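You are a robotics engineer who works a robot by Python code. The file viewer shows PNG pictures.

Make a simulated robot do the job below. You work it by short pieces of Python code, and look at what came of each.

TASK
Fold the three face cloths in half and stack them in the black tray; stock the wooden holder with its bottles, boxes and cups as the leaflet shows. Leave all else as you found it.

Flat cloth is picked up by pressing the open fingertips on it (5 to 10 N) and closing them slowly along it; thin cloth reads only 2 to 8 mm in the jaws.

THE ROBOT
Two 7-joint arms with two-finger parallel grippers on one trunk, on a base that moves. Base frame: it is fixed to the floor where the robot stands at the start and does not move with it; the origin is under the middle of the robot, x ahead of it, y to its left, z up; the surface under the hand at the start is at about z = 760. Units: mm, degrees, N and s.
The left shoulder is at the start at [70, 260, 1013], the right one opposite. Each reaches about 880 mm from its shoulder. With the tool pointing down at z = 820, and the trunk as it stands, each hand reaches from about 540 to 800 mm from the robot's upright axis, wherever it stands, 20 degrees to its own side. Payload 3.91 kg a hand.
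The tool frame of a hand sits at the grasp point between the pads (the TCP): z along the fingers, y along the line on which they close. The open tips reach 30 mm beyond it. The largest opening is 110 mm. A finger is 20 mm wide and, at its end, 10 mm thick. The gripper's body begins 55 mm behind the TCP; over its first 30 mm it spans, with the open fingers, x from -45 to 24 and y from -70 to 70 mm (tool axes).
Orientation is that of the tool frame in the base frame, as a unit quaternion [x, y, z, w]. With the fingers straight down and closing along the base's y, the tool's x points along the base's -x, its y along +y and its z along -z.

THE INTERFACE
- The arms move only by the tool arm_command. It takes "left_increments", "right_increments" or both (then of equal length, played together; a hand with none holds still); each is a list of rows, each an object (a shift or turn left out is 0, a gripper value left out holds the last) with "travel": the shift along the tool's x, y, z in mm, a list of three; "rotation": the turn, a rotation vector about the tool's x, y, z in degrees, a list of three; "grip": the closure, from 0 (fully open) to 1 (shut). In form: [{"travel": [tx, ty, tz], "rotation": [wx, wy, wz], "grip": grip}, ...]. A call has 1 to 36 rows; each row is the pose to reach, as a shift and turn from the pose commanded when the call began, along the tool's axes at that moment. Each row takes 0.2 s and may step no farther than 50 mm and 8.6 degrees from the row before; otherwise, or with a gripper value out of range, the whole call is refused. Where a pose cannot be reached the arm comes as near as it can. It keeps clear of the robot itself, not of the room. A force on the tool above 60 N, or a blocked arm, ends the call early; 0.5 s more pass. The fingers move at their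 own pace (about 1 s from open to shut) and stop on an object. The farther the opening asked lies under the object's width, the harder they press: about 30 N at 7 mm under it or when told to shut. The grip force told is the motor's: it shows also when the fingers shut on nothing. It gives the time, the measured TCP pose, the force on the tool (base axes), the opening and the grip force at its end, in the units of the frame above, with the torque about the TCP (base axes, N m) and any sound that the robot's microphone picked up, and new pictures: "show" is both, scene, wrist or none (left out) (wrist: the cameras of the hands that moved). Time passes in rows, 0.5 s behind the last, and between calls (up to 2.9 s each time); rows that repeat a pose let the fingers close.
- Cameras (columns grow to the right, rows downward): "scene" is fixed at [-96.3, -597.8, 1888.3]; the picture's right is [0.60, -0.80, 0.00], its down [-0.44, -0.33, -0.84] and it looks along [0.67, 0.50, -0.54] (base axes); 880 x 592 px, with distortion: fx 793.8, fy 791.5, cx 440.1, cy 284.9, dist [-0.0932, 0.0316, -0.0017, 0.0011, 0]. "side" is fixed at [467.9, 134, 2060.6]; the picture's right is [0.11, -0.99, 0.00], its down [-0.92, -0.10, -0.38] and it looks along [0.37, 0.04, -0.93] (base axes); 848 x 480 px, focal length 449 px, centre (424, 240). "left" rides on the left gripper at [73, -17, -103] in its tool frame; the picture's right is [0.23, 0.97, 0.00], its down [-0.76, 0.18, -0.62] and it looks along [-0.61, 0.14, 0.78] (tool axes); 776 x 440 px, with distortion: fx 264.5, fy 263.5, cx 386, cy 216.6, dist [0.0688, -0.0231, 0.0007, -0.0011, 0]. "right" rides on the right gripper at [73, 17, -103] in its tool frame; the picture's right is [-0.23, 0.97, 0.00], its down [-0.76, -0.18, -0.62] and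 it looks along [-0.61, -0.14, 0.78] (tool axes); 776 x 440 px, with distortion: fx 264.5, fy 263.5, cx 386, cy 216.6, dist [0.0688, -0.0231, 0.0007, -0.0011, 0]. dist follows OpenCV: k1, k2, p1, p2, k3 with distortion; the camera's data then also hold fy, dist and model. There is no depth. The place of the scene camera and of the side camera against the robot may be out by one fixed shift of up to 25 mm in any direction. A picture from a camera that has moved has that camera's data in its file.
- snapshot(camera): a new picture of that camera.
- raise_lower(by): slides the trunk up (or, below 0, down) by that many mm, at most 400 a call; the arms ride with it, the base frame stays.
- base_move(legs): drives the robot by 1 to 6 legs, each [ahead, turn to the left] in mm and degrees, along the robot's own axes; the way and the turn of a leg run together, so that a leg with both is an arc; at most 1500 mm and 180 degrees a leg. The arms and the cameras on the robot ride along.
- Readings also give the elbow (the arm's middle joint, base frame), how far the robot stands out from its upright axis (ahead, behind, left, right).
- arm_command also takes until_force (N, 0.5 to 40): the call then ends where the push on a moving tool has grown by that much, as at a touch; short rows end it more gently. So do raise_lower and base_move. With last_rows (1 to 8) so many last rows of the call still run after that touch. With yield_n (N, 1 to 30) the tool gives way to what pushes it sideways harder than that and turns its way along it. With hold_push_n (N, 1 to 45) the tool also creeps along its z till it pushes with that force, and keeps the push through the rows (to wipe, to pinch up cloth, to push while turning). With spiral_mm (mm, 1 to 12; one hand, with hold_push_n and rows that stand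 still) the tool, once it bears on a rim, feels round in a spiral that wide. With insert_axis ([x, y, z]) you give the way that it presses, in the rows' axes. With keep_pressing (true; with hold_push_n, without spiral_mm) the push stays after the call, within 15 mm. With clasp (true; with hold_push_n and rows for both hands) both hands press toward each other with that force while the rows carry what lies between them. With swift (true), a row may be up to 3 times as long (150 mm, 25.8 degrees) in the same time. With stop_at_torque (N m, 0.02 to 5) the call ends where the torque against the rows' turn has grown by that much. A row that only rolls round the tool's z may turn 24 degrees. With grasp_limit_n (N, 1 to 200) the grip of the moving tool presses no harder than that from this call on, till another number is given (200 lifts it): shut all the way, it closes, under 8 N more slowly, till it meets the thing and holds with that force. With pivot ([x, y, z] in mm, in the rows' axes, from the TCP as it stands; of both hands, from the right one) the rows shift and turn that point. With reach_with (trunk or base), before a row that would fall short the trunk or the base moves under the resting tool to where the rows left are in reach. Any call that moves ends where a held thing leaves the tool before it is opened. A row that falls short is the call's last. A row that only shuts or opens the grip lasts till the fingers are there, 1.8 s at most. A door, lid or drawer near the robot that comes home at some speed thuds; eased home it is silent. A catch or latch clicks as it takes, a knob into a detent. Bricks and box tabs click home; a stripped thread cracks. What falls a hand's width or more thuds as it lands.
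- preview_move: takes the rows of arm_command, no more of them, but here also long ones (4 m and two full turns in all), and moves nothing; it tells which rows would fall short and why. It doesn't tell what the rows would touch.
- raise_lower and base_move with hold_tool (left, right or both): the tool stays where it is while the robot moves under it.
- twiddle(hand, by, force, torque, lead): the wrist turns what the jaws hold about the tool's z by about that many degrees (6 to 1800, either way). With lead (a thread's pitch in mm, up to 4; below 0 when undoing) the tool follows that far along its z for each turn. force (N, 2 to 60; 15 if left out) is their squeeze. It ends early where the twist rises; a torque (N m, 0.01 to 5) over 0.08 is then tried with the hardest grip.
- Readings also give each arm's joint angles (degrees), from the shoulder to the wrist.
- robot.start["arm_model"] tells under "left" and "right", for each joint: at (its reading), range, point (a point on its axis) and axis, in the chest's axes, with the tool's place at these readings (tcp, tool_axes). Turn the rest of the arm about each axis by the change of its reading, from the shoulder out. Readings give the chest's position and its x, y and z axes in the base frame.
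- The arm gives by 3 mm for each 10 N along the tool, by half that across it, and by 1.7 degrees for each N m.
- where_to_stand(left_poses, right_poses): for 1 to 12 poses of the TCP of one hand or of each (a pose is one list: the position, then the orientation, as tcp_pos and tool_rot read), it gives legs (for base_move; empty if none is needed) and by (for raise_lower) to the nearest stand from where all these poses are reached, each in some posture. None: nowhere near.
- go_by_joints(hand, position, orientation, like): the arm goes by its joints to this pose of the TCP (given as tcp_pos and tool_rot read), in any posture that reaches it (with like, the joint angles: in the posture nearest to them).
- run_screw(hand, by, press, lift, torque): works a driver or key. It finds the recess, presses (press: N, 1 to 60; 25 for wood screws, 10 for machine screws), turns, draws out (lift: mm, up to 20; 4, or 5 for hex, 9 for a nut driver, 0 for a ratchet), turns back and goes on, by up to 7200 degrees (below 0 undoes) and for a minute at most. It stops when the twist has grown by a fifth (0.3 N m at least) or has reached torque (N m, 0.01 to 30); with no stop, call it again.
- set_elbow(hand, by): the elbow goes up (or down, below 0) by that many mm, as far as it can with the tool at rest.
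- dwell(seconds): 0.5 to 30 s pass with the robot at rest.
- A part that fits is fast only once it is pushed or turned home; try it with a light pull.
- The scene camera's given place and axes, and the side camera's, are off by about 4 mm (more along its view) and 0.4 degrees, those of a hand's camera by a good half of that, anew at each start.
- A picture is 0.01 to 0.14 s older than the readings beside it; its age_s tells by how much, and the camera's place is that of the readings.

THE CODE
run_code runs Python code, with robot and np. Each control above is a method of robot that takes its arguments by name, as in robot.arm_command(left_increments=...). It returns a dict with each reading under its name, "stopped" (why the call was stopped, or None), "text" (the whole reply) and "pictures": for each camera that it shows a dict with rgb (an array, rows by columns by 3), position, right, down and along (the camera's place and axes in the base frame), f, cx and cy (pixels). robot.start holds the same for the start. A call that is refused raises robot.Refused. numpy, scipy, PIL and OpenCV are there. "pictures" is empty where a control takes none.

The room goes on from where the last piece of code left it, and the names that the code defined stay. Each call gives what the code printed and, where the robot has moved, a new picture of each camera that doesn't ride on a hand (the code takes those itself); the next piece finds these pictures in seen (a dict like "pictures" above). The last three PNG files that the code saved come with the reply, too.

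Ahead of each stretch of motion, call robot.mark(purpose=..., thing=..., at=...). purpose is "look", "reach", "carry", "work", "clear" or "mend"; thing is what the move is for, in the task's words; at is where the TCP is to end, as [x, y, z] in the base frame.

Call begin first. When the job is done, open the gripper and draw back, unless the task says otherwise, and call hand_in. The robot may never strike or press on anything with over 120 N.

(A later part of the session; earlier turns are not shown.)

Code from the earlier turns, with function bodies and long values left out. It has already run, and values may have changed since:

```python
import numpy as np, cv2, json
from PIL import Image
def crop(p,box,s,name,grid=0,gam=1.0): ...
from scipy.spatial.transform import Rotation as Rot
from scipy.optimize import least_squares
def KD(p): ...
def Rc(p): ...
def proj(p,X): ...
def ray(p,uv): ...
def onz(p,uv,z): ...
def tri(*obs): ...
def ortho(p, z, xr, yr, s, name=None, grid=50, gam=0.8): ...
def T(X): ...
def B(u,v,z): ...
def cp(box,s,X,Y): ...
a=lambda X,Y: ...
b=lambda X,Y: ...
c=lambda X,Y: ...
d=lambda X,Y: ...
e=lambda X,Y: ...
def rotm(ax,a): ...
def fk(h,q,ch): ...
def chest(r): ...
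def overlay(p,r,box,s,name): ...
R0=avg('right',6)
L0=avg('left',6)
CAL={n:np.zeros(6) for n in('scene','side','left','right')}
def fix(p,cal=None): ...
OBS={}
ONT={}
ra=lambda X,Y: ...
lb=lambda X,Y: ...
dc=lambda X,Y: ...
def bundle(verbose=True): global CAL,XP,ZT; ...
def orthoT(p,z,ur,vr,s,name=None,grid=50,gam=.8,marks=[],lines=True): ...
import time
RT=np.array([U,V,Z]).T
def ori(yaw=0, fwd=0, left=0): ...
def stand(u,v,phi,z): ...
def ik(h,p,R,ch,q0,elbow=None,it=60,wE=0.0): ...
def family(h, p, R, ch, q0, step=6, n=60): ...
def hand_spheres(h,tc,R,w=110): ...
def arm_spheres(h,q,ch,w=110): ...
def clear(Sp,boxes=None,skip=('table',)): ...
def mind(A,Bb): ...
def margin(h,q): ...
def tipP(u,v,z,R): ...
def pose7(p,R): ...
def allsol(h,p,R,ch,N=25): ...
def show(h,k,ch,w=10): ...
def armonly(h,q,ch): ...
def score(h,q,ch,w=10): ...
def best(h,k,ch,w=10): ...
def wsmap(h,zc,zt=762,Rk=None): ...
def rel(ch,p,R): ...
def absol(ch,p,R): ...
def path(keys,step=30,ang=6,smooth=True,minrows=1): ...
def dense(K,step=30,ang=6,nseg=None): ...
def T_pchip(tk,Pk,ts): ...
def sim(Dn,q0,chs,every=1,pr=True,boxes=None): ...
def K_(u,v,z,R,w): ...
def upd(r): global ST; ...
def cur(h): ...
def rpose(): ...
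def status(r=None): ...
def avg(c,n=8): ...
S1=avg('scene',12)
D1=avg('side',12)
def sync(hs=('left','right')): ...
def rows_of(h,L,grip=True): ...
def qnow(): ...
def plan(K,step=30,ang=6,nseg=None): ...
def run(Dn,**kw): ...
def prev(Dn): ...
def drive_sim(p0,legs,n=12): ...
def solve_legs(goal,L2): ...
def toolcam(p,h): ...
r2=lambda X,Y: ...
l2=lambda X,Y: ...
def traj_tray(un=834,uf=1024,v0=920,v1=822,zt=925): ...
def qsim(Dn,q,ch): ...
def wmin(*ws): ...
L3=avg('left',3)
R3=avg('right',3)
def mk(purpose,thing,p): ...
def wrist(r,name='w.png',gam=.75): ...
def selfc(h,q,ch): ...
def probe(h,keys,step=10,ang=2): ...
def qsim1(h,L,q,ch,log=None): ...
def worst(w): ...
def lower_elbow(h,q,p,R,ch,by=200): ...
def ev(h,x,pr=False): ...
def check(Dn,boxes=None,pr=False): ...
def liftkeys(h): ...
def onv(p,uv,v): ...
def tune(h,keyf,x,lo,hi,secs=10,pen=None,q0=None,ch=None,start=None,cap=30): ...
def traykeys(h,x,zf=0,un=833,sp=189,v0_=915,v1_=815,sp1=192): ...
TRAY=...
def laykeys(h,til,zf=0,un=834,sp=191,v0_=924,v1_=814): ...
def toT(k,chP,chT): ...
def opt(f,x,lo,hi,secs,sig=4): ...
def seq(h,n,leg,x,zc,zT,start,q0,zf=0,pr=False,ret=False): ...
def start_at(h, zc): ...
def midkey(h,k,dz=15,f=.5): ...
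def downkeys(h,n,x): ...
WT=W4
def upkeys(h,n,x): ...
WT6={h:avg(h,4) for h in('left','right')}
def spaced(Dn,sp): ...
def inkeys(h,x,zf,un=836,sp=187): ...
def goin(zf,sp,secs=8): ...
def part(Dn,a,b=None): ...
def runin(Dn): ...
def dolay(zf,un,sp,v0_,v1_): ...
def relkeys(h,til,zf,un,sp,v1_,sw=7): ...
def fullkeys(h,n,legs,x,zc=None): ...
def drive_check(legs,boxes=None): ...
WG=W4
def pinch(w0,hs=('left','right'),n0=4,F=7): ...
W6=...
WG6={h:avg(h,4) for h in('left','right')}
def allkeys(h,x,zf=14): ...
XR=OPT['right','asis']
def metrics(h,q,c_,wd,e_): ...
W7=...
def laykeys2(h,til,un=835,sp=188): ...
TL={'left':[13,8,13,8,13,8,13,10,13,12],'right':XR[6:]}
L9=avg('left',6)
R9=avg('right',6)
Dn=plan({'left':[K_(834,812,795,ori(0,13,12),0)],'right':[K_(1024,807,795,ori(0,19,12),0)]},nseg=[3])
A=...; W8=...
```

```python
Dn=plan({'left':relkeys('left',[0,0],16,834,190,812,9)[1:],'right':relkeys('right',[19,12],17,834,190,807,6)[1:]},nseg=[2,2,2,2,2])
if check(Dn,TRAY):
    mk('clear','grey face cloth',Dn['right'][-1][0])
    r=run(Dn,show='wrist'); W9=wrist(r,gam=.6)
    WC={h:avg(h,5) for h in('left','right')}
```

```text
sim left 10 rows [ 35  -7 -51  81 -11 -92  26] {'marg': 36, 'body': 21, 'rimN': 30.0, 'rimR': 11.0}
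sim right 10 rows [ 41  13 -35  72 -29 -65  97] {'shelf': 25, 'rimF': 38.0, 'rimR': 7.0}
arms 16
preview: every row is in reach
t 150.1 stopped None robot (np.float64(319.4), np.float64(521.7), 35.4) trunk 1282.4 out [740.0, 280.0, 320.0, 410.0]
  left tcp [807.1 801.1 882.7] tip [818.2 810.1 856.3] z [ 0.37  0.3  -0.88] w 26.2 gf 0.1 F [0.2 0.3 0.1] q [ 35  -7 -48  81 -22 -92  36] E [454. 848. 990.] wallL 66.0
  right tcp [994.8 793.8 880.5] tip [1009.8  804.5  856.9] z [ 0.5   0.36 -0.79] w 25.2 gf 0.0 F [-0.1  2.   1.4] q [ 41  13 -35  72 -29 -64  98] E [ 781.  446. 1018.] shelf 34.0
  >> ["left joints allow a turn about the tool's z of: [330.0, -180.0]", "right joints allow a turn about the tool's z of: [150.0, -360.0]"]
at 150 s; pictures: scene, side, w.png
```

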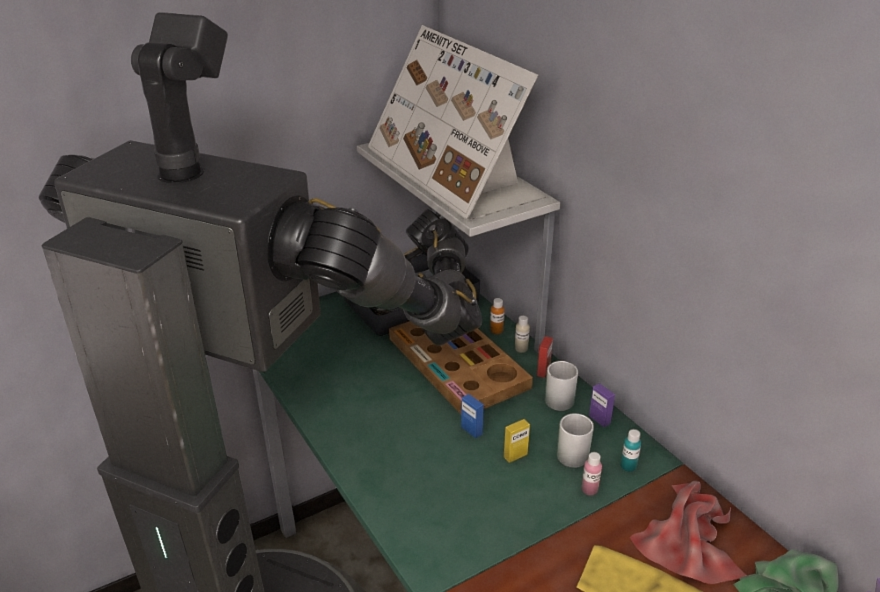

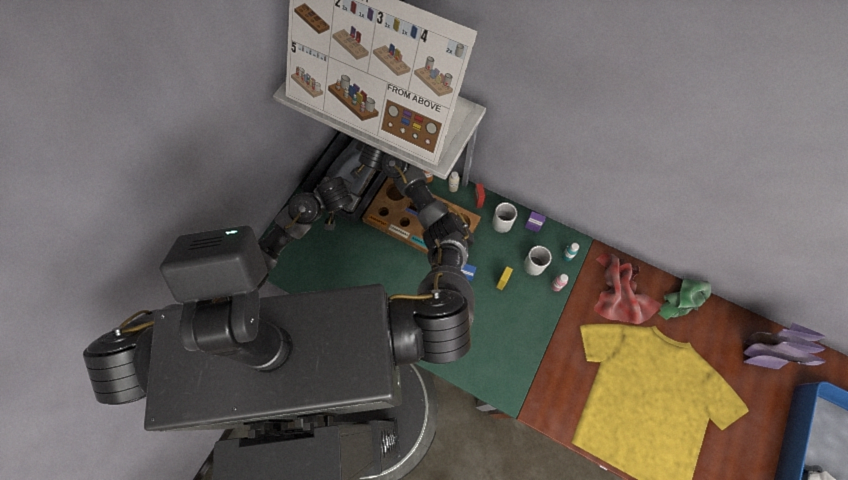

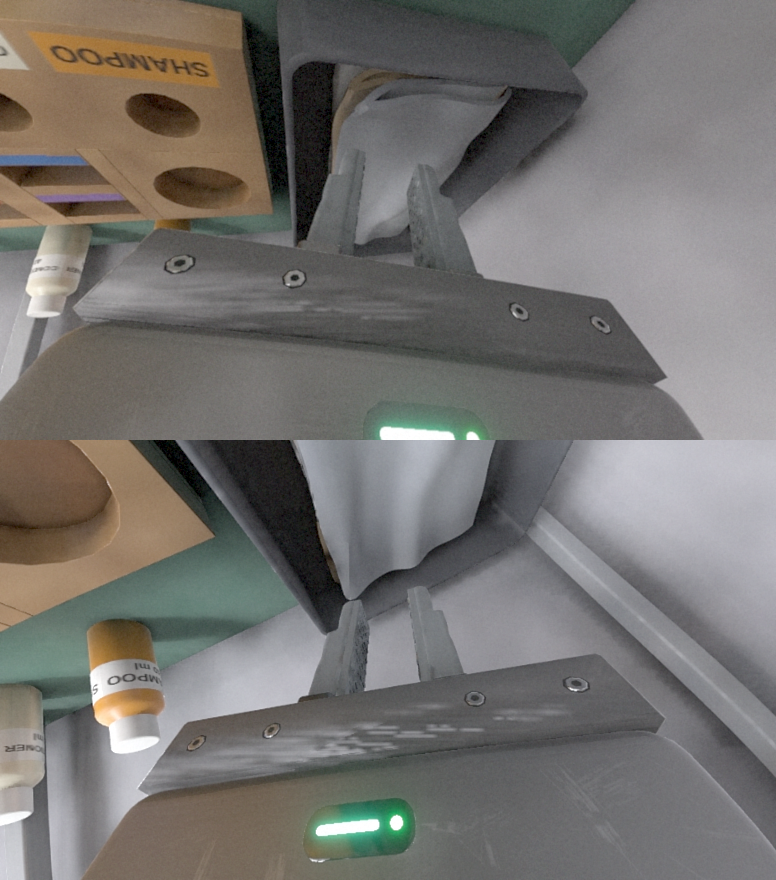

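```python
HM=[(850,v_,16.5) for v_ in(695,620,545,470)]+[(929,695,32),(929,470,32)]
views={'D1':D1,'S1':S1,'R3':R3,'WT6l':WT6['left'],'WT6r':WT6['right'],'WCl':WC['left'],'W7l':W7['left'],'WTl':WT['left']}
A=[]
for k,p in views.items():
    a_=orthoT(p,790,(785,995),(405,760),1.9,grid=50,marks=HM,lines=False,gam=.7); cv2.putText(a_,k,(50,40),0,.7,(255,255,255),2); A.append(a_)
Image.fromarray(np.vstack([np.hstack(A[i:i+2]) for i in(0,2)])).save('a.png')
Image.fromarray(np.vstack([np.hstack(A[i:i+2]) for i in(4,6)])).save('b.png')
```

```text
at 150 s; pictures: a.png, b.png
```

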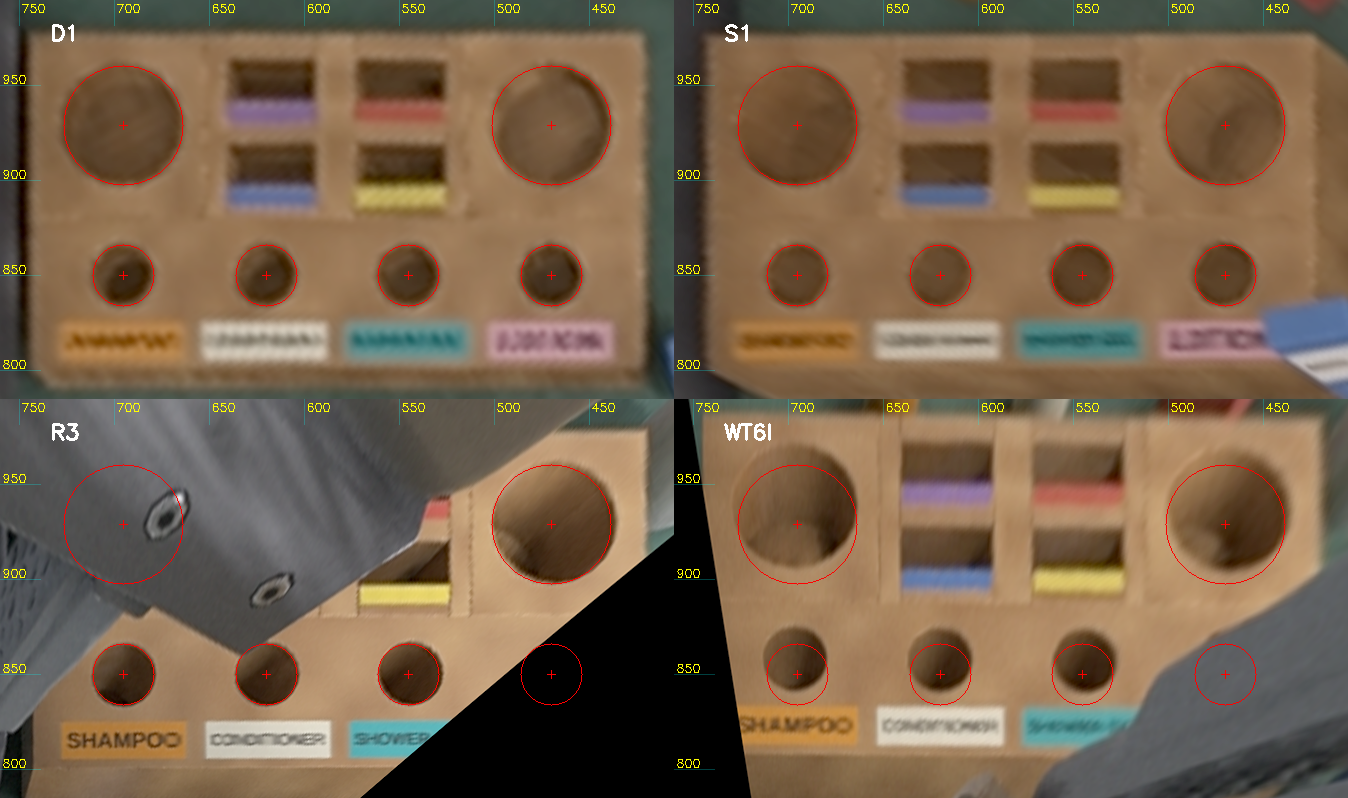

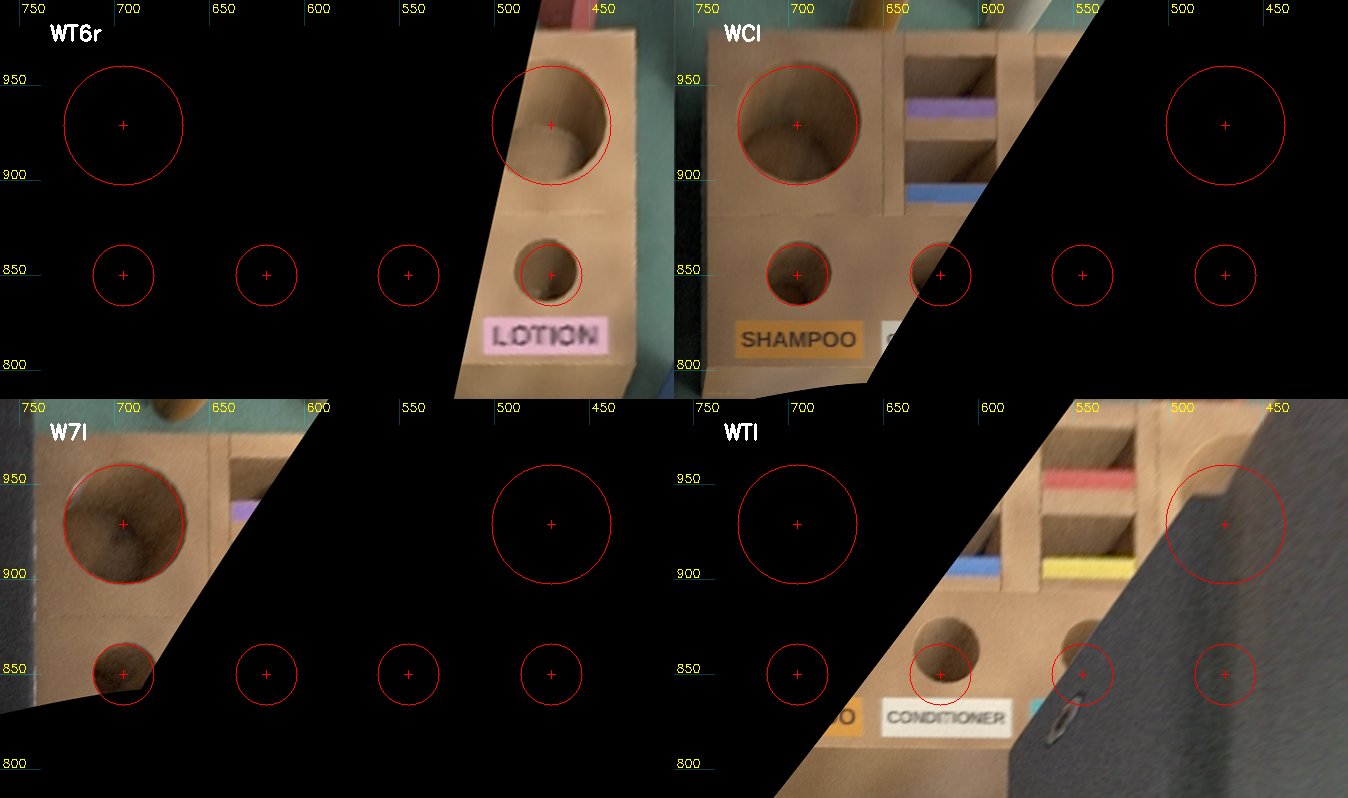

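```python
def tile(p,X,Y,ox,oy): return tuple(proj(fix(p),B(995-(Y-oy)/1.9,760-(X-ox)/1.9,790)))
add=[('h1',R3,123,675,0,399),('h2',R3,267,674,0,399),('h3',R3,410,673,0,399),('c2',R3,555,522,0,399),
('h1',WT6['left'],795,658,674,399),('h2',WT6['left'],940,659,674,399),('h3',WT6['left'],1085,660,674,399),('c1',WT6['left'],794,508,674,399),('c2',WT6['left'],1230,511,674,399),
('h4',WT6['right'],546,270,0,0),('h1',WC['left'],799,273,674,0),('c1',WC['left'],800,122,674,0),('c1',W7['left'],126,523,0,399),('h2',WT['left'],946,650,674,399)]
for k,p,X,Y,ox,oy in add: OBS[k].append((p,tile(p,X,Y,ox,oy),.6))
# cloth corners seen from close by
for k,p,uv in(('tan FL',WT['left'],(93,31)),('tan BL',WT['left'],(633,169)),('tan FR',WT['right'],(217,232)),('tan BR',WT['right'],(622,160)),('grey FL',WG['left'],(96,29)),('grey BL',WG['left'],(633,166)),('grey FR',WG['right'],(217,232))): OBS[k].append((p,uv,1.2))
for k in ONT:
    if ONT[k]==2.5: ONT[k]=3.2
bundle()
```

```text
{'scene': [-0.58, 0.8, -1.1, 0.1, 0.12, 0.16], 'side': [0.04, -0.7, 0.68, -0.05, 0.01, 0.0], 'left': [0.27, -1.5, 5.3, -0.17, -0.03, -0.22], 'right': [-0.86, 3.26, -2.52, -0.02, -0.03, 0.07], 'shift': [-7.54, 1.04, -14.74]} ZT 761.2 cost 30.0
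shelf FR top  [ 861.5  501.  1151.1] [('scene', [0.0, -0.0]), ('side', [-0.0, 0.0])]
shelf FL top  [ 863.4  985.5 1144. ] [('scene', [0.1, -0.0]), ('side', [-0.0, 0.0])]
shelf BR top  [1079.7  503.  1148.3] [('scene', [-0.0, 0.0]), ('side', [0.0, -0.0])]
leaf BR       [ 874.6  530.6 1156. ] [('scene', [-0.3, 0.1]), ('side', [0.2, -0.2])]
leaf BL       [ 877.5  955.  1148.7] [('scene', [0.1, -0.0]), ('side', [-0.0, 0.0])]
leaf TR       [1024.5  531.3 1412.7] [('scene', [-0.2, 0.2]), ('side', [0.1, -0.1])]
hold BL       [979.6 743.4 790.7] [('scene', [0.2, -0.1]), ('side', [-0.2, 0.2])]
hold BR       [974.8 420.7 795.4] [('scene', [-0.1, 0.0]), ('side', [0.0, -0.0])]
hold FL       [803.5 742.4 789.3] [('scene', [0.2, -0.1]), ('side', [-0.1, 0.1])]
h1            [851.5 694.8 791.3] [('scene', [0.1, -0.0]), ('side', [0.0, 0.3]), ('right', [-0.1, 0.1]), ('left', [-0.5, -0.6]), ('left', [-0.2, 0.4])]
h2            [851.2 619.9 792.1] [('scene', [-0.1, -0.3]), ('side', [-0.1, 0.1]), ('right', [0.3, 0.1]), ('left', [-0.0, 0.0]), ('left', [-0.2, 0.1])]
h3            [851.6 544.9 791.9] [('scene', [0.1, -0.1]), ('side', [-0.1, -0.1]), ('right', [-0.0, -0.1]), ('left', [0.0, 0.1])]
h4            [851.7 470.6 791.1] [('scene', [-0.1, 0.1]), ('side', [-0.0, -0.1]), ('right', [0.0, 0.0])]
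c1            [930.4 694.4 790.9] [('scene', [0.1, 0.2]), ('side', [0.2, 0.1]), ('left', [-0.0, 0.3]), ('left', [0.6, 0.1]), ('left', [-0.2, -0.2])]
c2            [930.2 469.4 791.9] [('scene', [0.0, 0.0]), ('side', [0.0, 0.2]), ('right', [-0.1, -0.2]), ('left', [0.6, 0.1])]
white BR      [773.7 702.5 764.3] [('scene', [-0.1, -0.1]), ('side', [0.1, 0.0])]
white BL      [770.4 954.3 764.2] [('scene', [-0.2, -0.2]), ('side', [0.2, 0.0])]
tan BL        [775.9 663.4 765.1] [('scene', [0.4, 0.0]), ('side', [0.2, 0.1]), ('left', [-0.2, -0.6])]
tan BR        [768.5 415.1 763.6] [('scene', [0.4, 0.2]), ('side', [-0.2, -0.2]), ('right', [0.8, 0.9]), ('right', [-0.2, 0.3])]
grey BL       [770.5 385.8 765.7] [('scene', [0.0, -0.1]), ('side', [0.2, -0.0]), ('right', [-0.6, -0.2]), ('left', [-0.3, -0.8])]
white FR      [521.7 701.6 763. ] [('scene', [-0.0, -0.4]), ('side', [-0.4, -0.0]), ('right', [-0.7, 0.4]), ('left', [0.5, 0.4])]
tan FL        [523.6 674.7 765. ] [('scene', [0.2, -0.2]), ('side', [0.3, 0.3]), ('right', [-0.9, -0.5]), ('left', [0.3, 1.6]), ('left', [0.8, -1.2])]
grey FL       [519.6 387.2 764.8] [('scene', [0.8, 0.7]), ('side', [-0.1, -0.0]), ('left', [-0.7, 0.1]), ('left', [-0.3, -0.5])]
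tan FR        [514.4 425.8 763.8] [('scene', [-0.6, -0.0]), ('side', [-0.3, -0.2]), ('left', [0.7, 0.7]), ('right', [1.0, 0.9])]
grey FR       [519.7 139.4 764.6] [('scene', [-0.5, 0.0]), ('side', [-0.3, -0.1]), ('right', [0.9, 0.4])]
sleeve        [732.2 -25.3 765.4] [('side', [0.4, -0.2]), ('right', [0.4, -0.2]), ('left', [0.1, -0.3])]
armpit        [748.1 -60.7 762.2] [('side', [0.4, -0.2]), ('right', [0.2, -0.6]), ('left', [0.1, 0.4])]
hem           [518.4 -63.2 761. ] [('side', [-0.3, -0.5]), ('left', [-0.3, -0.5])]
tabcorner     [503.   84.5 760.9] [('side', [-0.6, 0.6]), ('left', [-0.5, 0.6])]
sleeve2       [ 732.1 -397.5  768.6] [('side', [0.0, 0.0]), ('right', [0.0, 0.0])]
sleeve3       [ 814.6 -450.6  764.7] [('side', [0.0, 0.1]), ('right', [0.2, 0.1])]
white FL      [516.4 951.5 764.4] [('scene', [0.0, 0.1]), ('right', [-0.3, 0.0]), ('left', [0.6, 0.4])]
tabFL         [502.7 993.4 761.1] [('scene', [-0.7, -0.1]), ('right', [-0.2, 0.3])]
at 150 s; pictures: none, as the robot has not moved
```

```python
from scipy.ndimage import map_coordinates, gaussian_filter
from matplotlib.path import Path as MPath
```

```text
Traceback (most recent call last):
  File "code84", line 3, in <module>
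    from matplotlib.path import Path as MPath
ModuleNotFoundError: No module named 'matplotlib'
at 150 s; pictures: none, as the robot has not moved
```

```python
def gmask(p):
    H,W=p['rgb'].shape[:2]; m=np.ones((H,W),np.uint8)
    if p['name'] in('left','right'):
        poly=np.array([(0,395),(62,325),(68,305),(152,220),(612,290),(672,375),(712,440),(0,440)],float)
        if p['name']=='right': poly=np.array([(776,395),(690,300),(672,275),(602,206),(178,274),(132,350),(76,440),(776,440)],float)
        cv2.fillPoly(m,[poly.astype(np.int32)],0)
        w=p.get('w')
        if w is not None:
            s=-1 if p['name']=='left' else 1
            q=dict(p); q.update(position=np.array([73,17*s,-103.]),right=np.array([-.23*s,.973,0]),down=np.array([-.762,-.179*s,-.623]),along=np.array([-.606,-.143*s,.782]))
            for sy in(-1,1):
                X=np.array([(x,sy*(w/2+y),z) for x in(-13,13) for y,z in((-2,33),(13,33),(-2,-55),(24,-55),(19,5))],float)
                cv2.fillConvexPoly(m,cv2.convexHull(proj(q,X).astype(np.int32)),0)
    for pl in p.get('occ',[]): cv2.fillPoly(m,[np.array(pl,np.int32)],0)
    m[:3]=0;m[-3:]=0;m[:,:3]=0;m[:,-3:]=0
    return m
def prep(p):
    if '_g' not in p: p['_g']=[gaussian_filter(np.sqrt(p['rgb'][...,i].astype(float)+4)*12,.6) for i in range(3)]
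    p['_m']=gmask(p)
def findedges(p,uv,tv,R=3.,thr=3.5):
    n=np.stack([-tv[:,1],tv[:,0]],1); n/=np.linalg.norm(n,axis=1)[:,None]+1e-9
    ts=np.arange(-R-.5,R+.51,.25); S_=uv[:,None]+ts[None,:,None]*n[:,None]
    H,W=p['_m'].shape; ii=np.clip(np.round(S_[...,1]).astype(int),0,H-1); jj=np.clip(np.round(S_[...,0]).astype(int),0,W-1)
    ok=p['_m'][ii,jj].all(1)
    pr=np.stack([map_coordinates(g,[S_[...,1],S_[...,0]],order=1,mode='nearest') for g in p['_g']],-1)
    gr=np.linalg.norm(pr[:,4:]-pr[:,:-4],axis=2); tt=ts[2:-2]
    i=np.argmax(gr*(1-.35*(tt/R)**2),1); ok&=(i>0)&(i<len(tt)-1)&(gr.max(1)>thr)
    wv=np.maximum(gr-.7*gr[np.arange(len(i)),i][:,None],0)*(np.abs(tt[None]-tt[i][:,None])<1.3); t_=(wv*tt).sum(1)/(wv.sum(1)+1e-9)
    return uv+t_[:,None]*n,n,ok
def circ(u_,v_,z_,r_,n=28):
    a_=np.linspace(0,2*np.pi,n,endpoint=False); return np.c_[u_+r_*np.cos(a_),v_+r_*np.sin(a_),np.full(n,z_)],np.c_[-np.sin(a_),np.cos(a_),np.zeros(n)]
def seg(a_,b_,n=6):
    a_=np.array(a_,float);b_=np.array(b_,float); t=np.linspace(.15,.85,n)[:,None]; d_=b_-a_; return a_+t*d_,np.tile(d_/np.linalg.norm(d_),(n,1))
def rect(u1,u2,v1,v2,z_,sides='nflr'):
    o=[]
    if 'n' in sides:o.append(seg((u1,v1,z_),(u1,v2,z_)))
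    if 'f' in sides:o.append(seg((u2,v1,z_),(u2,v2,z_)))
    if 'l' in sides:o.append(seg((u1,v2,z_),(u2,v2,z_),3))
    if 'r' in sides:o.append(seg((u1,v1,z_),(u2,v1,z_),3))
    return o
HP=dict(cu=890.,cv=582.5,z=791.,yaw=0.,ub=-38.5,uc=40.3,pb=75.,pc=225.,rb=16.3,rc=32.,lu1=-83.,lu2=-63.5,lw=66.,s1=20.,s2=64.5,sl=46.5,sw=22.,sp=68.,st=10.5)
def holder_model(h):
    z_=0; L=[circ(h['ub'],h['pb']*i,z_,h['rb']) for i in(-1.5,-.5,.5,1.5)]+[circ(h['uc'],h['pc']*i,z_,h['rc'],40) for i in(-.5,.5)]
    for i in(-1.5,-.5,.5,1.5): L+=rect(h['lu1'],h['lu2'],h['pb']*i-h['lw']/2,h['pb']*i+h['lw']/2,z_)
    for su in(h['s1'],h['s2']):
        for i in(-.5,.5):
            v1,v2=h['sp']*i-h['sl']/2,h['sp']*i+h['sl']/2
            L+=rect(su-h['sw']/2,su+h['sw']/2,v1,v2,z_)+rect(su-h['sw']/2-h['st'],0,v1,v2,z_,'n')
    X=np.vstack([l[0] for l in L]); Tn=np.vstack([l[1] for l in L]); Q=rotm([0,0,1],np.radians(h['yaw']))
    return (X@Q.T+[h['cu'],h['cv'],h['z']])@RT.T,Tn@Q.T@RT.T
def fix(p,cal=None):
    cal=cal or CAL; n=p['name']; x=cal[n]
    R=Rc(p); u_,s_,vt=np.linalg.svd(R); R=u_@vt
    q=dict(p); q['position']=np.array(p['position'])+x[:3]@R+(cal['shift'] if n in('scene','side') else 0)
    R2=Rot.from_rotvec(np.radians(x[3:6])).as_matrix().T@R
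    k=1+cal.get('f'+n,0)/100; q['f']=p['f']*k; q['fy']=p.get('fy',p['f'])*k
    q['right'],q['down'],q['along']=R2; return q
for p,w in((R3,55),(L3,55),(WT6['left'],4),(WT6['right'],5),(WC['left'],26),(WC['right'],26),(W7['left'],4),(WT['left'],55),(W8['left'],4),(W6['left'],4)): p['w']=w
HV=[D1,S1,R3,L3,WT6['left'],WT6['right'],WC['left'],WC['right'],W7['left'],WT['left'],W8['left']]
CN=['scene','side','left','right']
def bundle2(iters=3,Rs=(3,2,1.5)):
    global CAL,ZT,XP,HP
    names=list(OBS); hk=list(HP)
    for p in HV: prep(p)
    for it in range(iters):
        X,Tn=holder_model(HP); E=[]
        for p in HV:
            f_=fix(p); uv=proj(f_,X); tv=proj(f_,X+.2*Tn)-uv; tg,n,ok=findedges(p,uv,tv,Rs[it])
            sc=f_['f']/np.linalg.norm(X-f_['position'],axis=1); E.append((tg[ok],n[ok],ok,1/(.5*np.sqrt(max(ok.sum(),25)/25))))
        def unpack(x):
            cal={n:x[6*i:6*i+6] for i,n in enumerate(CN)}; cal['shift']=x[24:27]
            for i,n in enumerate(CN): cal['f'+n]=x[27+i]
            return cal,x[31],dict(zip(hk,x[32:32+len(hk)])),x[32+len(hk):].reshape(-1,3)
        def res(x,det=False):
            cal,zt,hp,Xs=unpack(x); r=[]; cache={}; D=[]
            def g(p):
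                if id(p) not in cache: cache[id(p)]=fix(p,cal)
                return cache[id(p)]
            for k,Xk in zip(names,Xs):
                for p,uv,s in OBS[k]: r+=list((proj(g(p),Xk)-uv)/s/1.5)
                if k in ONT: r.append((Xk[2]-zt-ONT[k])/1.0)
            Xh=holder_model(hp)[0]
            for p,(tg,n,ok,wt) in zip(HV,E):
                e_=((proj(g(p),Xh[ok])-tg)*n).sum(1); r+=list(e_*wt*2); D.append((p['name'],int(ok.sum()),round(float(np.median(abs(e_))),2) if ok.any() else 0))
            for n in('scene','side'): r+=list(cal[n]/[2.5,2.5,4,.25,.25,.25])+[cal['f'+n]/.3]
            for n in('left','right'): r+=list(cal[n]/[1.6,1.6,2.5,.18,.18,.18])+[cal['f'+n]/.3]
            r+=list(cal['shift']/14); r.append((zt-760.3)/1.)
            return D if det else np.array(r)
        x0=np.r_[np.concatenate([CAL[n][:6] for n in CN]),CAL['shift'],[CAL.get('f'+n,0) for n in CN],ZT,[HP[k] for k in hk],np.ravel([XP[k] for k in names])]
        s=least_squares(res,x0,loss='soft_l1',f_scale=1,x_scale='jac',max_nfev=8)
        CAL,ZT,HP,Xs=unpack(s.x); XP=dict(zip(names,Xs))
    print({k:np.round(v,2).tolist() for k,v in CAL.items()},'ZT',round(ZT,1)); print({k:round(float(v),2) for k,v in HP.items()}); print(res(s.x,True))
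t=time.time(); bundle2(); print(time.time()-t)
```

```text
{'scene': [-0.21, 1.03, -0.66, 0.18, -0.01, 0.19], 'side': [-0.08, -0.61, -0.3, 0.02, -0.2, -0.02], 'left': [-0.26, -1.32, 6.52, 0.01, 0.14, -0.34], 'right': [-0.79, 2.56, -1.98, -0.2, 0.1, 0.2], 'shift': [-7.65, -4.5, -15.12], 'fscene': -0.06, 'fside': 0.0, 'fleft': -0.21, 'fright': 0.17} ZT 760.4
{'cu': 1316.55, 'cv': 583.75, 'z': 790.68, 'yaw': 0.18, 'ub': -464.09, 'uc': -385.1, 'pb': 75.23, 'pc': 225.86, 'rb': 16.55, 'rc': 32.16, 'lu1': -508.27, 'lu2': -488.86, 'lw': 65.33, 's1': -406.21, 's2': -362.34, 'sl': 48.3, 'sw': 21.99, 'sp': 68.48, 'st': 10.18}
[('side', 352, 0.29), ('scene', 348, 0.15), ('right', 156, 0.12), ('left', 146, 0.32), ('left', 283, 0.28), ('right', 71, 0.13), ('left', 149, 0.21), ('right', 16, 0.47), ('left', 62, 0.24), ('left', 115, 0.31), ('left', 74, 0.28)]
11.359119176864624
at 150 s; pictures: none, as the robot has not moved
```

```python
for k in('ub','uc','lu1','lu2','s1','s2'): HP[k]+=HP['cu']-890
HP['cv']-=(HP['cu']-890)*np.sin(np.radians(HP['yaw'])); HP['cu']=890.
print({k:round(float(v),2) for k,v in HP.items()})
def toolview(p,st,cal=None):
    h=p['name']; tc=np.array(st[h+'_tcp_pos']); R=Rot.from_quat(st[h+'_tool_rot']).as_matrix(); q=dict(fix(p,cal) if cal else p); q['position']=R.T@(q['position']-tc)
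    for k in('right','down','along'): q[k]=R.T@q[k]
    return q
A=[]
for p in(L0,R0):
    row=[]
    for sy in(-1,1):
        X=np.array([(x,sy*55,z) for x in(-10,10) for z in(30,0)]+[(10,sy*65,30)],float)
        u0_=proj(toolview(p,robot.start),X); u1_=proj(toolview(p,robot.start,CAL),X); c_=u0_[2].astype(int); box=(c_[0]-40,c_[1]-20,c_[0]+40,c_[1]+60)
        a_=crop(p,box,7,'a.png',gam=.7)
        for uu,col in((u0_,(0,255,0)),(u1_,(255,0,0))):
            for x in uu: cv2.drawMarker(a_,tuple(((x-box[:2]+.5)*7).astype(int).tolist()),col,cv2.MARKER_CROSS,10,1)
        row.append(a_)
    A.append(np.hstack(row))
Image.fromarray(np.vstack(A)).save('a.png')
```

```text
{'cu': 890.0, 'cv': 582.37, 'z': 790.68, 'yaw': 0.18, 'ub': -37.54, 'uc': 41.45, 'pb': 75.23, 'pc': 225.86, 'rb': 16.55, 'rc': 32.16, 'lu1': -81.72, 'lu2': -62.31, 'lw': 65.33, 's1': 20.34, 's2': 64.21, 'sl': 48.3, 'sw': 21.99, 'sp': 68.48, 'st': 10.18}
at 150 s; pictures: a.png
```

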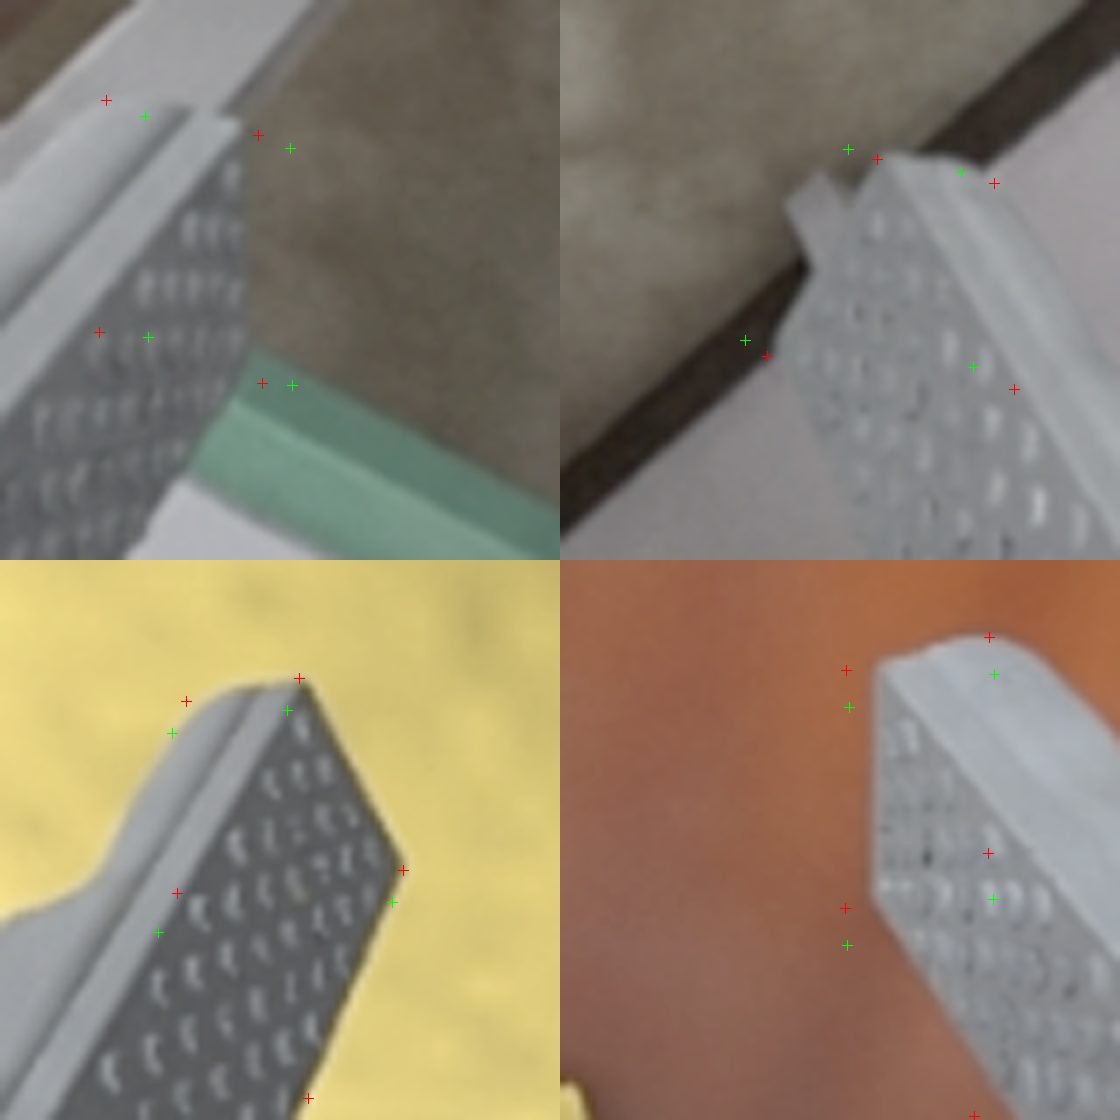

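```python
PADS=[]
for p,obs in((L0,{-1:((243,122),(248,355)),1:((324,153),(213,352))}),(R0,{-1:((305,119),(404,306)),1:((317,106),(313,337))})):
    for sy in(-1,1):
        c_=proj(toolview(p,robot.start),np.array([10,sy*55,30.])).astype(int); box=(c_[0]-40,c_[1]-20)
        for sx,XY in zip((1,-1),obs[sy]): PADS.append((p,sx,sy,np.array(cp(box,7,*XY))))
PADP=np.zeros(3)
def bundle2(iters=3,Rs=(3,2,1.5)):
    global CAL,ZT,XP,HP,PADP
    names=list(OBS); hk=list(HP)
    for p in HV: prep(p)
    for it in range(iters):
        X,Tn=holder_model(HP); E=[]
        for p in HV:
            f_=fix(p); uv=proj(f_,X); tv=proj(f_,X+.2*Tn)-uv; tg,n,ok=findedges(p,uv,tv,Rs[it])
            E.append((tg[ok],n[ok],ok,1/(.5*np.sqrt(max(ok.sum(),25)/25))))
        def unpack(x):
            cal={n:x[6*i:6*i+6] for i,n in enumerate(CN)}; cal['shift']=x[24:27]
            for i,n in enumerate(CN): cal['f'+n]=x[27+i]
            return cal,x[31],x[32:35],dict(zip(hk,x[35:35+len(hk)])),x[35+len(hk):].reshape(-1,3)
        def res(x,det=False):
            cal,zt,pp,hp,Xs=unpack(x); r=[]; cache={}; D=[]
            def g(p):
                if id(p) not in cache: cache[id(p)]=fix(p,cal)
                return cache[id(p)]
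            for k,Xk in zip(names,Xs):
                for p,uv,s in OBS[k]: r+=list((proj(g(p),Xk)-uv)/s/1.5)
                if k in ONT: r.append((Xk[2]-zt-ONT[k])/1.0)
            Xh=holder_model(hp)[0]
            for p,(tg,n,ok,wt) in zip(HV,E):
                e_=((proj(g(p),Xh[ok])-tg)*n).sum(1); r+=list(e_*wt*1.5); D.append((p['name'],int(ok.sum()),round(float(np.median(abs(e_))),2) if ok.any() else 0))
            tv_={id(p):toolview(p,robot.start,cal) for p in(L0,R0)}
            for p,sx,sy,uv in PADS:
                e_=proj(tv_[id(p)],np.array([sx*(10+pp[0]),sy*(55+pp[1]),30+pp[2]]))-uv; r+=list(e_/.5); D.append(e_.round(1).tolist())
            r+=list(pp/[.7,1,.7])+[(hp['cu']-890)*10]
            for n in('scene','side'): r+=list(cal[n]/[2.5,2.5,4,.25,.25,.25])+[cal['f'+n]/.3]
            for n in('left','right'): r+=list(cal[n]/[2,2,3,.2,.2,.2])+[cal['f'+n]/.3]
            r+=list(cal['shift']/14); r.append((zt-760.3)/1.)
            return D if det else np.array(r)
        x0=np.r_[np.concatenate([CAL[n][:6] for n in CN]),CAL['shift'],[CAL.get('f'+n,0) for n in CN],ZT,PADP,[HP[k] for k in hk],np.ravel([XP[k] for k in names])]
        s=least_squares(res,x0,loss='soft_l1',f_scale=1,x_scale='jac',max_nfev=10)
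        CAL,ZT,PADP,HP,Xs=unpack(s.x); XP=dict(zip(names,Xs))
    print({k:np.round(v,2).tolist() for k,v in CAL.items()},'ZT',round(ZT,1),PADP.round(2)); print({k:round(float(v),2) for k,v in HP.items()}); print(res(s.x,True))
bundle2()
def HT(lu,lv): return np.array([HP['cu'],HP['cv']])+rotm([0,0,1],np.radians(HP['yaw']))[:2,:2]@[lu,lv]
def targets():
    return {'orange':HT(HP['ub'],1.5*HP['pb']),'white':HT(HP['ub'],.5*HP['pb']),'teal':HT(HP['ub'],-.5*HP['pb']),'pink':HT(HP['ub'],-1.5*HP['pb']),'cupL':HT(HP['uc'],HP['pc']/2),'cupR':HT(HP['uc'],-HP['pc']/2),
            'purple':HT(HP['s2'],HP['sp']/2),'red':HT(HP['s2'],-HP['sp']/2),'blue':HT(HP['s1'],HP['sp']/2),'yellow':HT(HP['s1'],-HP['sp']/2)}
TG=targets(); print({k:v.round(1).tolist() for k,v in TG.items()})
```

```text
{'scene': [-0.46, 0.79, -0.47, 0.15, 0.06, 0.19], 'side': [0.14, -0.54, -0.02, 0.02, -0.12, -0.01], 'left': [-0.24, -1.59, 6.42, 0.0, 0.1, -0.32], 'right': [-1.99, 1.82, -1.66, -0.32, 0.24, 0.2], 'shift': [-7.97, -2.11, -15.4], 'fscene': -0.05, 'fside': 0.03, 'fleft': -0.11, 'fright': 0.01} ZT 760.4 [-0.14  1.49  1.72]
{'cu': 890.0, 'cv': 582.42, 'z': 790.51, 'yaw': 0.12, 'ub': -37.93, 'uc': 41.07, 'pb': 75.14, 'pc': 225.62, 'rb': 16.56, 'rc': 32.13, 'lu1': -82.11, 'lu2': -62.7, 'lw': 65.25, 's1': 19.95, 's2': 63.8, 'sl': 48.24, 'sw': 22.01, 'sp': 68.42, 'st': 10.15}
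[('side', 350, 0.28), ('scene', 348, 0.15), ('right', 157, 0.12), ('left', 147, 0.34), ('left', 284, 0.3), ('right', 71, 0.13), ('left', 149, 0.2), ('right', 16, 0.47), ('left', 62, 0.24), ('left', 115, 0.36), ('left', 74, 0.27), [0.3, 0.7], [0.2, 2.3], [0.7, 0.4], [1.0, -0.4], [-0.9, -0.3], [-0.5, -0.1], [-0.6, -0.3], [-0.6, 0.1]]
{'orange': [851.8, 695.1], 'white': [852.0, 619.9], 'teal': [852.1, 544.8], 'pink': [852.3, 469.6], 'cupL': [930.8, 695.3], 'cupR': [931.3, 469.7], 'purple': [953.7, 616.8], 'red': [953.9, 548.3], 'blue': [909.9, 616.7], 'yellow': [910.0, 548.3]}
at 150 s; pictures: none, as the robot has not moved
```

```python
Z0=760.4
def box_model(o,cam):
    Q=rotm([0,0,1],np.radians(o['yaw'])); c0=np.array([o['u'],o['v'],o.get('z',Z0)+o['H']/2]); hs=np.array([o['L'],o['W'],o['H']])/2
    if 'Q' in o: Q=o['Q']
    cc=Q.T@(cam@RT-c0); L=[]
    vis=lambda ax,s: s*cc[ax]>hs[ax]+.15*np.linalg.norm(cc)*.3
    for ax in range(3):
        b1,b2=[i for i in range(3) if i!=ax]
        for s1 in(-1,1):
            for s2 in(-1,1):
                f1,f2=s1*cc[b1]>hs[b1],s2*cc[b2]>hs[b2]
                a_=np.zeros(3); a_[b1]=s1*hs[b1]; a_[b2]=s2*hs[b2]; b_=a_.copy(); a_[ax]=-hs[ax]; b_[ax]=hs[ax]
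                X,Tn=seg(a_,b_,7 if ax!=1 else 3); use=(f1!=f2) or (vis(b1,s1) and vis(b2,s2))
                L.append((X,Tn,np.full(len(X),use)))
    X=np.vstack([l[0] for l in L])@Q.T+c0; return X@RT.T,np.vstack([l[1] for l in L])@Q.T@RT.T,np.concatenate([l[2] for l in L])
def sil(o,cam,z1,r1,z2,r2,n=7):
    cc=cam@RT; d_=cc[:2]-[o['u'],o['v']]; D_=np.linalg.norm(d_); a0=np.arctan2(d_[1],d_[0]); k=(r2-r1)/(z2-z1); re=r1+k*(cc[2]-z1); L=[]
    for s in(-1,1):
        a_=a0+s*np.arccos(np.clip(re/D_,-1,1)); e_=np.array([np.cos(a_),np.sin(a_)])
        X,Tn=seg(np.r_[o['u']+r1*e_[0],o['v']+r1*e_[1],z1],np.r_[o['u']+r2*e_[0],o['v']+r2*e_[1],z2],n); L.append((X,Tn,np.ones(n,bool)))
    return L
def ring(o,cam,z_,r_,which,n=20):
    X,Tn=circ(o['u'],o['v'],z_,r_,n); cc=cam@RT; d_=cc[:2]-[o['u'],o['v']]; cs=((X[:,:2]-[o['u'],o['v']])@d_)/r_/np.linalg.norm(d_)
    return (X,Tn,{'near':cs>.35,'far':cs<-.1,'all':cs>-2}[which])
def fin(L): return np.vstack([l[0] for l in L])@RT.T,np.vstack([l[1] for l in L])@RT.T,np.concatenate([l[2] for l in L])
def cup_model(o,cam):
    z0=o.get('z',Z0); return fin(sil(o,cam,z0,o['r0'],z0+o['Hc'],o['r1'],9)+[ring(o,cam,z0,o['r0'],'near'),ring(o,cam,z0+o['Hc'],o['r1'],'far',28)])
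def bot_model(o,cam):
    z0=o.get('z',Z0); return fin(sil(o,cam,z0+2,o['r'],z0+58,o['r'],9)+sil(o,cam,z0+o['Hb']-16,o['rc'],z0+o['Hb']-1,o['rc'],3)+[ring(o,cam,z0,o['r']-.5,'near',16),ring(o,cam,z0+o['Hb'],o['rc'],'far',12)])
DIM=dict(L=45.,W=19.,H=80.,r0=30.,r1=33.,Hc=86.,r=15.,rc=10.,Hb=88.)
IT={'blue':dict(m=box_model,u=797,v=381,yaw=95),'yellow':dict(m=box_model,u=830,v=277,yaw=0),'purple':dict(m=box_model,u=1037,v=270,yaw=90),'red':dict(m=box_model,u=1037,v=459,yaw=30),
    'cup1':dict(m=cup_model,u=1000,v=357),'cup2':dict(m=cup_model,u=919,v=217),'orange':dict(m=bot_model,u=1035,v=636),'white':dict(m=bot_model,u=1041,v=549),'teal':dict(m=bot_model,u=994,v=137),'pink':dict(m=bot_model,u=890,v=131)}
for p,w in((WG6['left'],4),(WG6['right'],4),(WT['right'],55),(WG['left'],55),(W8['right'],4)): p['w']=w
IV={'blue':[S1,D1,WT6['right'],WG6['left'],WT['right'],WG['left']],'yellow':[S1,D1,WT6['right']],'purple':[S1,D1,WT6['right'],WG6['left']],'red':[S1,D1,WT6['left']],
    'cup1':[S1,D1,WT6['right'],WG6['left']],'cup2':[S1,D1],'orange':[S1,WC['right'],W8['right'],WT6['left'],W7['left']],'white':[S1,D1,WC['left'],WT6['left']],'teal':[S1,D1,WG6['right']],'pink':[S1,D1,WG6['right']]}
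def fit_items(names,dims,Rs=(3,2,1.5),views=None,pr=True):
    views=views or IV; ks=[(n,k) for n in names for k in('u','v','yaw') if k in IT[n]]
    for R_ in Rs:
        E=[]
        for n in names:
            for p in views[n]:
                prep(p); f_=fix(p); X,Tn,use=IT[n]['m']({**DIM,**IT[n]},f_['position']); uv=proj(f_,X); tv=proj(f_,X+.2*Tn)-uv
                sc=f_['f']/np.linalg.norm(X[0]-f_['position']); tg,nn,ok=findedges(p,uv,tv,R_*max(1,sc)); ok&=use; E.append((n,f_,tg[ok],nn[ok],ok,np.hypot(.35,.35*sc)))
        def res(x,det=False):
            it={n:dict(IT[n]) for n in names}; dm=dict(DIM); dm.update(zip(dims,x[len(ks):]))
            for (n,k),v_ in zip(ks,x): it[n][k]=v_
            r=[((proj(f_,it[n]['m']({**dm,**it[n]},f_['position'])[0][ok])-tg)*nn).sum(1)/s for n,f_,tg,nn,ok,s in E]
            return r if det else np.concatenate(r)
        s=least_squares(res,[IT[n][k] for n,k in ks]+[DIM[k] for k in dims],loss='cauchy',f_scale=1)
        for (n,k),v_ in zip(ks,s.x): IT[n][k]=float(v_)
        DIM.update(zip(dims,map(float,s.x[len(ks):])))
    if pr:
        rr=res(s.x,True)
        for n in names: print(n,{k:round(v_,1) for k,v_ in IT[n].items() if k!='m'},[(len(r_),round(float(np.median(abs(r_))),1) if len(r_) else 0) for r_,e_ in zip(rr,E) if e_[0]==n])
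        print({k:round(DIM[k],1) for k in dims})
def tiles(pairs,name,sz=230,cols=6):
    A=[]
    for n,p in pairs:
        f_=fix(p); X,Tn,use=IT[n]['m']({**DIM,**IT[n]},f_['position']); uv=proj(f_,X); c_=(uv.min(0)+uv.max(0))/2; half=max((uv.max(0)-uv.min(0)).max()/2*1.3,12); s=sz/2/half
        M=np.array([[s,0,sz/2-s*c_[0]],[0,s,sz/2-s*c_[1]]]); a_=cv2.warpAffine(p['rgb'],M,(sz,sz),flags=cv2.INTER_CUBIC); a_=np.ascontiguousarray((255*(a_/255.)**.75).astype(np.uint8))
        for x in uv[use]: cv2.circle(a_,tuple((M@np.r_[x,1]).round().astype(int).tolist()),1,(0,255,0),-1)
        cv2.putText(a_,n,(3,14),0,.5,(255,255,0),1); A.append(a_)
    while len(A)%cols: A.append(np.zeros_like(A[0]))
    Image.fromarray(np.vstack([np.hstack(A[i:i+cols]) for i in range(0,len(A),cols)])).save(name)
fit_items(['blue','yellow','purple','red'],['L','W','H']); fit_items(['cup1','cup2'],['r0','r1','Hc']); fit_items(['orange','white','teal','pink'],['r','rc','Hb'])
tiles([(n,p) for n in('blue','yellow','purple','red') for p in IV[n]],'a.png')
tiles([(n,p) for n in('cup1','cup2','orange','white','teal','pink') for p in IV[n]],'b.png')
```

```text
blue {'u': 795.4, 'v': 381.4, 'yaw': 99.8} [(42, 0.4), (41, 0.8), (51, 0.6), (51, 0.5), (30, 1.1), (25, 0.7)]
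yellow {'u': 828.6, 'v': 276.2, 'yaw': 0.3} [(46, 0.5), (37, 0.4), (48, 0.6)]
purple {'u': 1036.6, 'v': 268.4, 'yaw': 92.8} [(37, 0.4), (41, 0.7), (51, 1.2), (46, 2.4)]
red {'u': 1037.5, 'v': 457.3, 'yaw': 37.7} [(50, 0.8), (48, 0.6), (48, 2.1)]
{'L': 43.0, 'W': 19.3, 'H': 78.3}
cup1 {'u': 1002.2, 'v': 357.1} [(39, 0.3), (40, 0.6), (37, 0.9), (38, 1.5)]
cup2 {'u': 921.6, 'v': 214.8} [(39, 0.4), (39, 0.7)]
{'r0': 29.8, 'r1': 32.3, 'Hc': 83.5}
orange {'u': 1035.1, 'v': 637.8} [(36, 0.8), (35, 1.1), (34, 1.1), (32, 0.9), (36, 1.0)]
white {'u': 1043.6, 'v': 549.4} [(36, 0.5), (37, 0.6), (32, 0.9), (36, 1.2)]
teal {'u': 996.5, 'v': 137.9} [(36, 0.6), (36, 0.4), (34, 1.0)]
pink {'u': 893.9, 'v': 131.5} [(37, 0.6), (35, 0.7), (37, 0.4)]
{'r': 15.5, 'rc': 10.5, 'Hb': 85.8}
at 150 s; pictures: a.png, b.png
```

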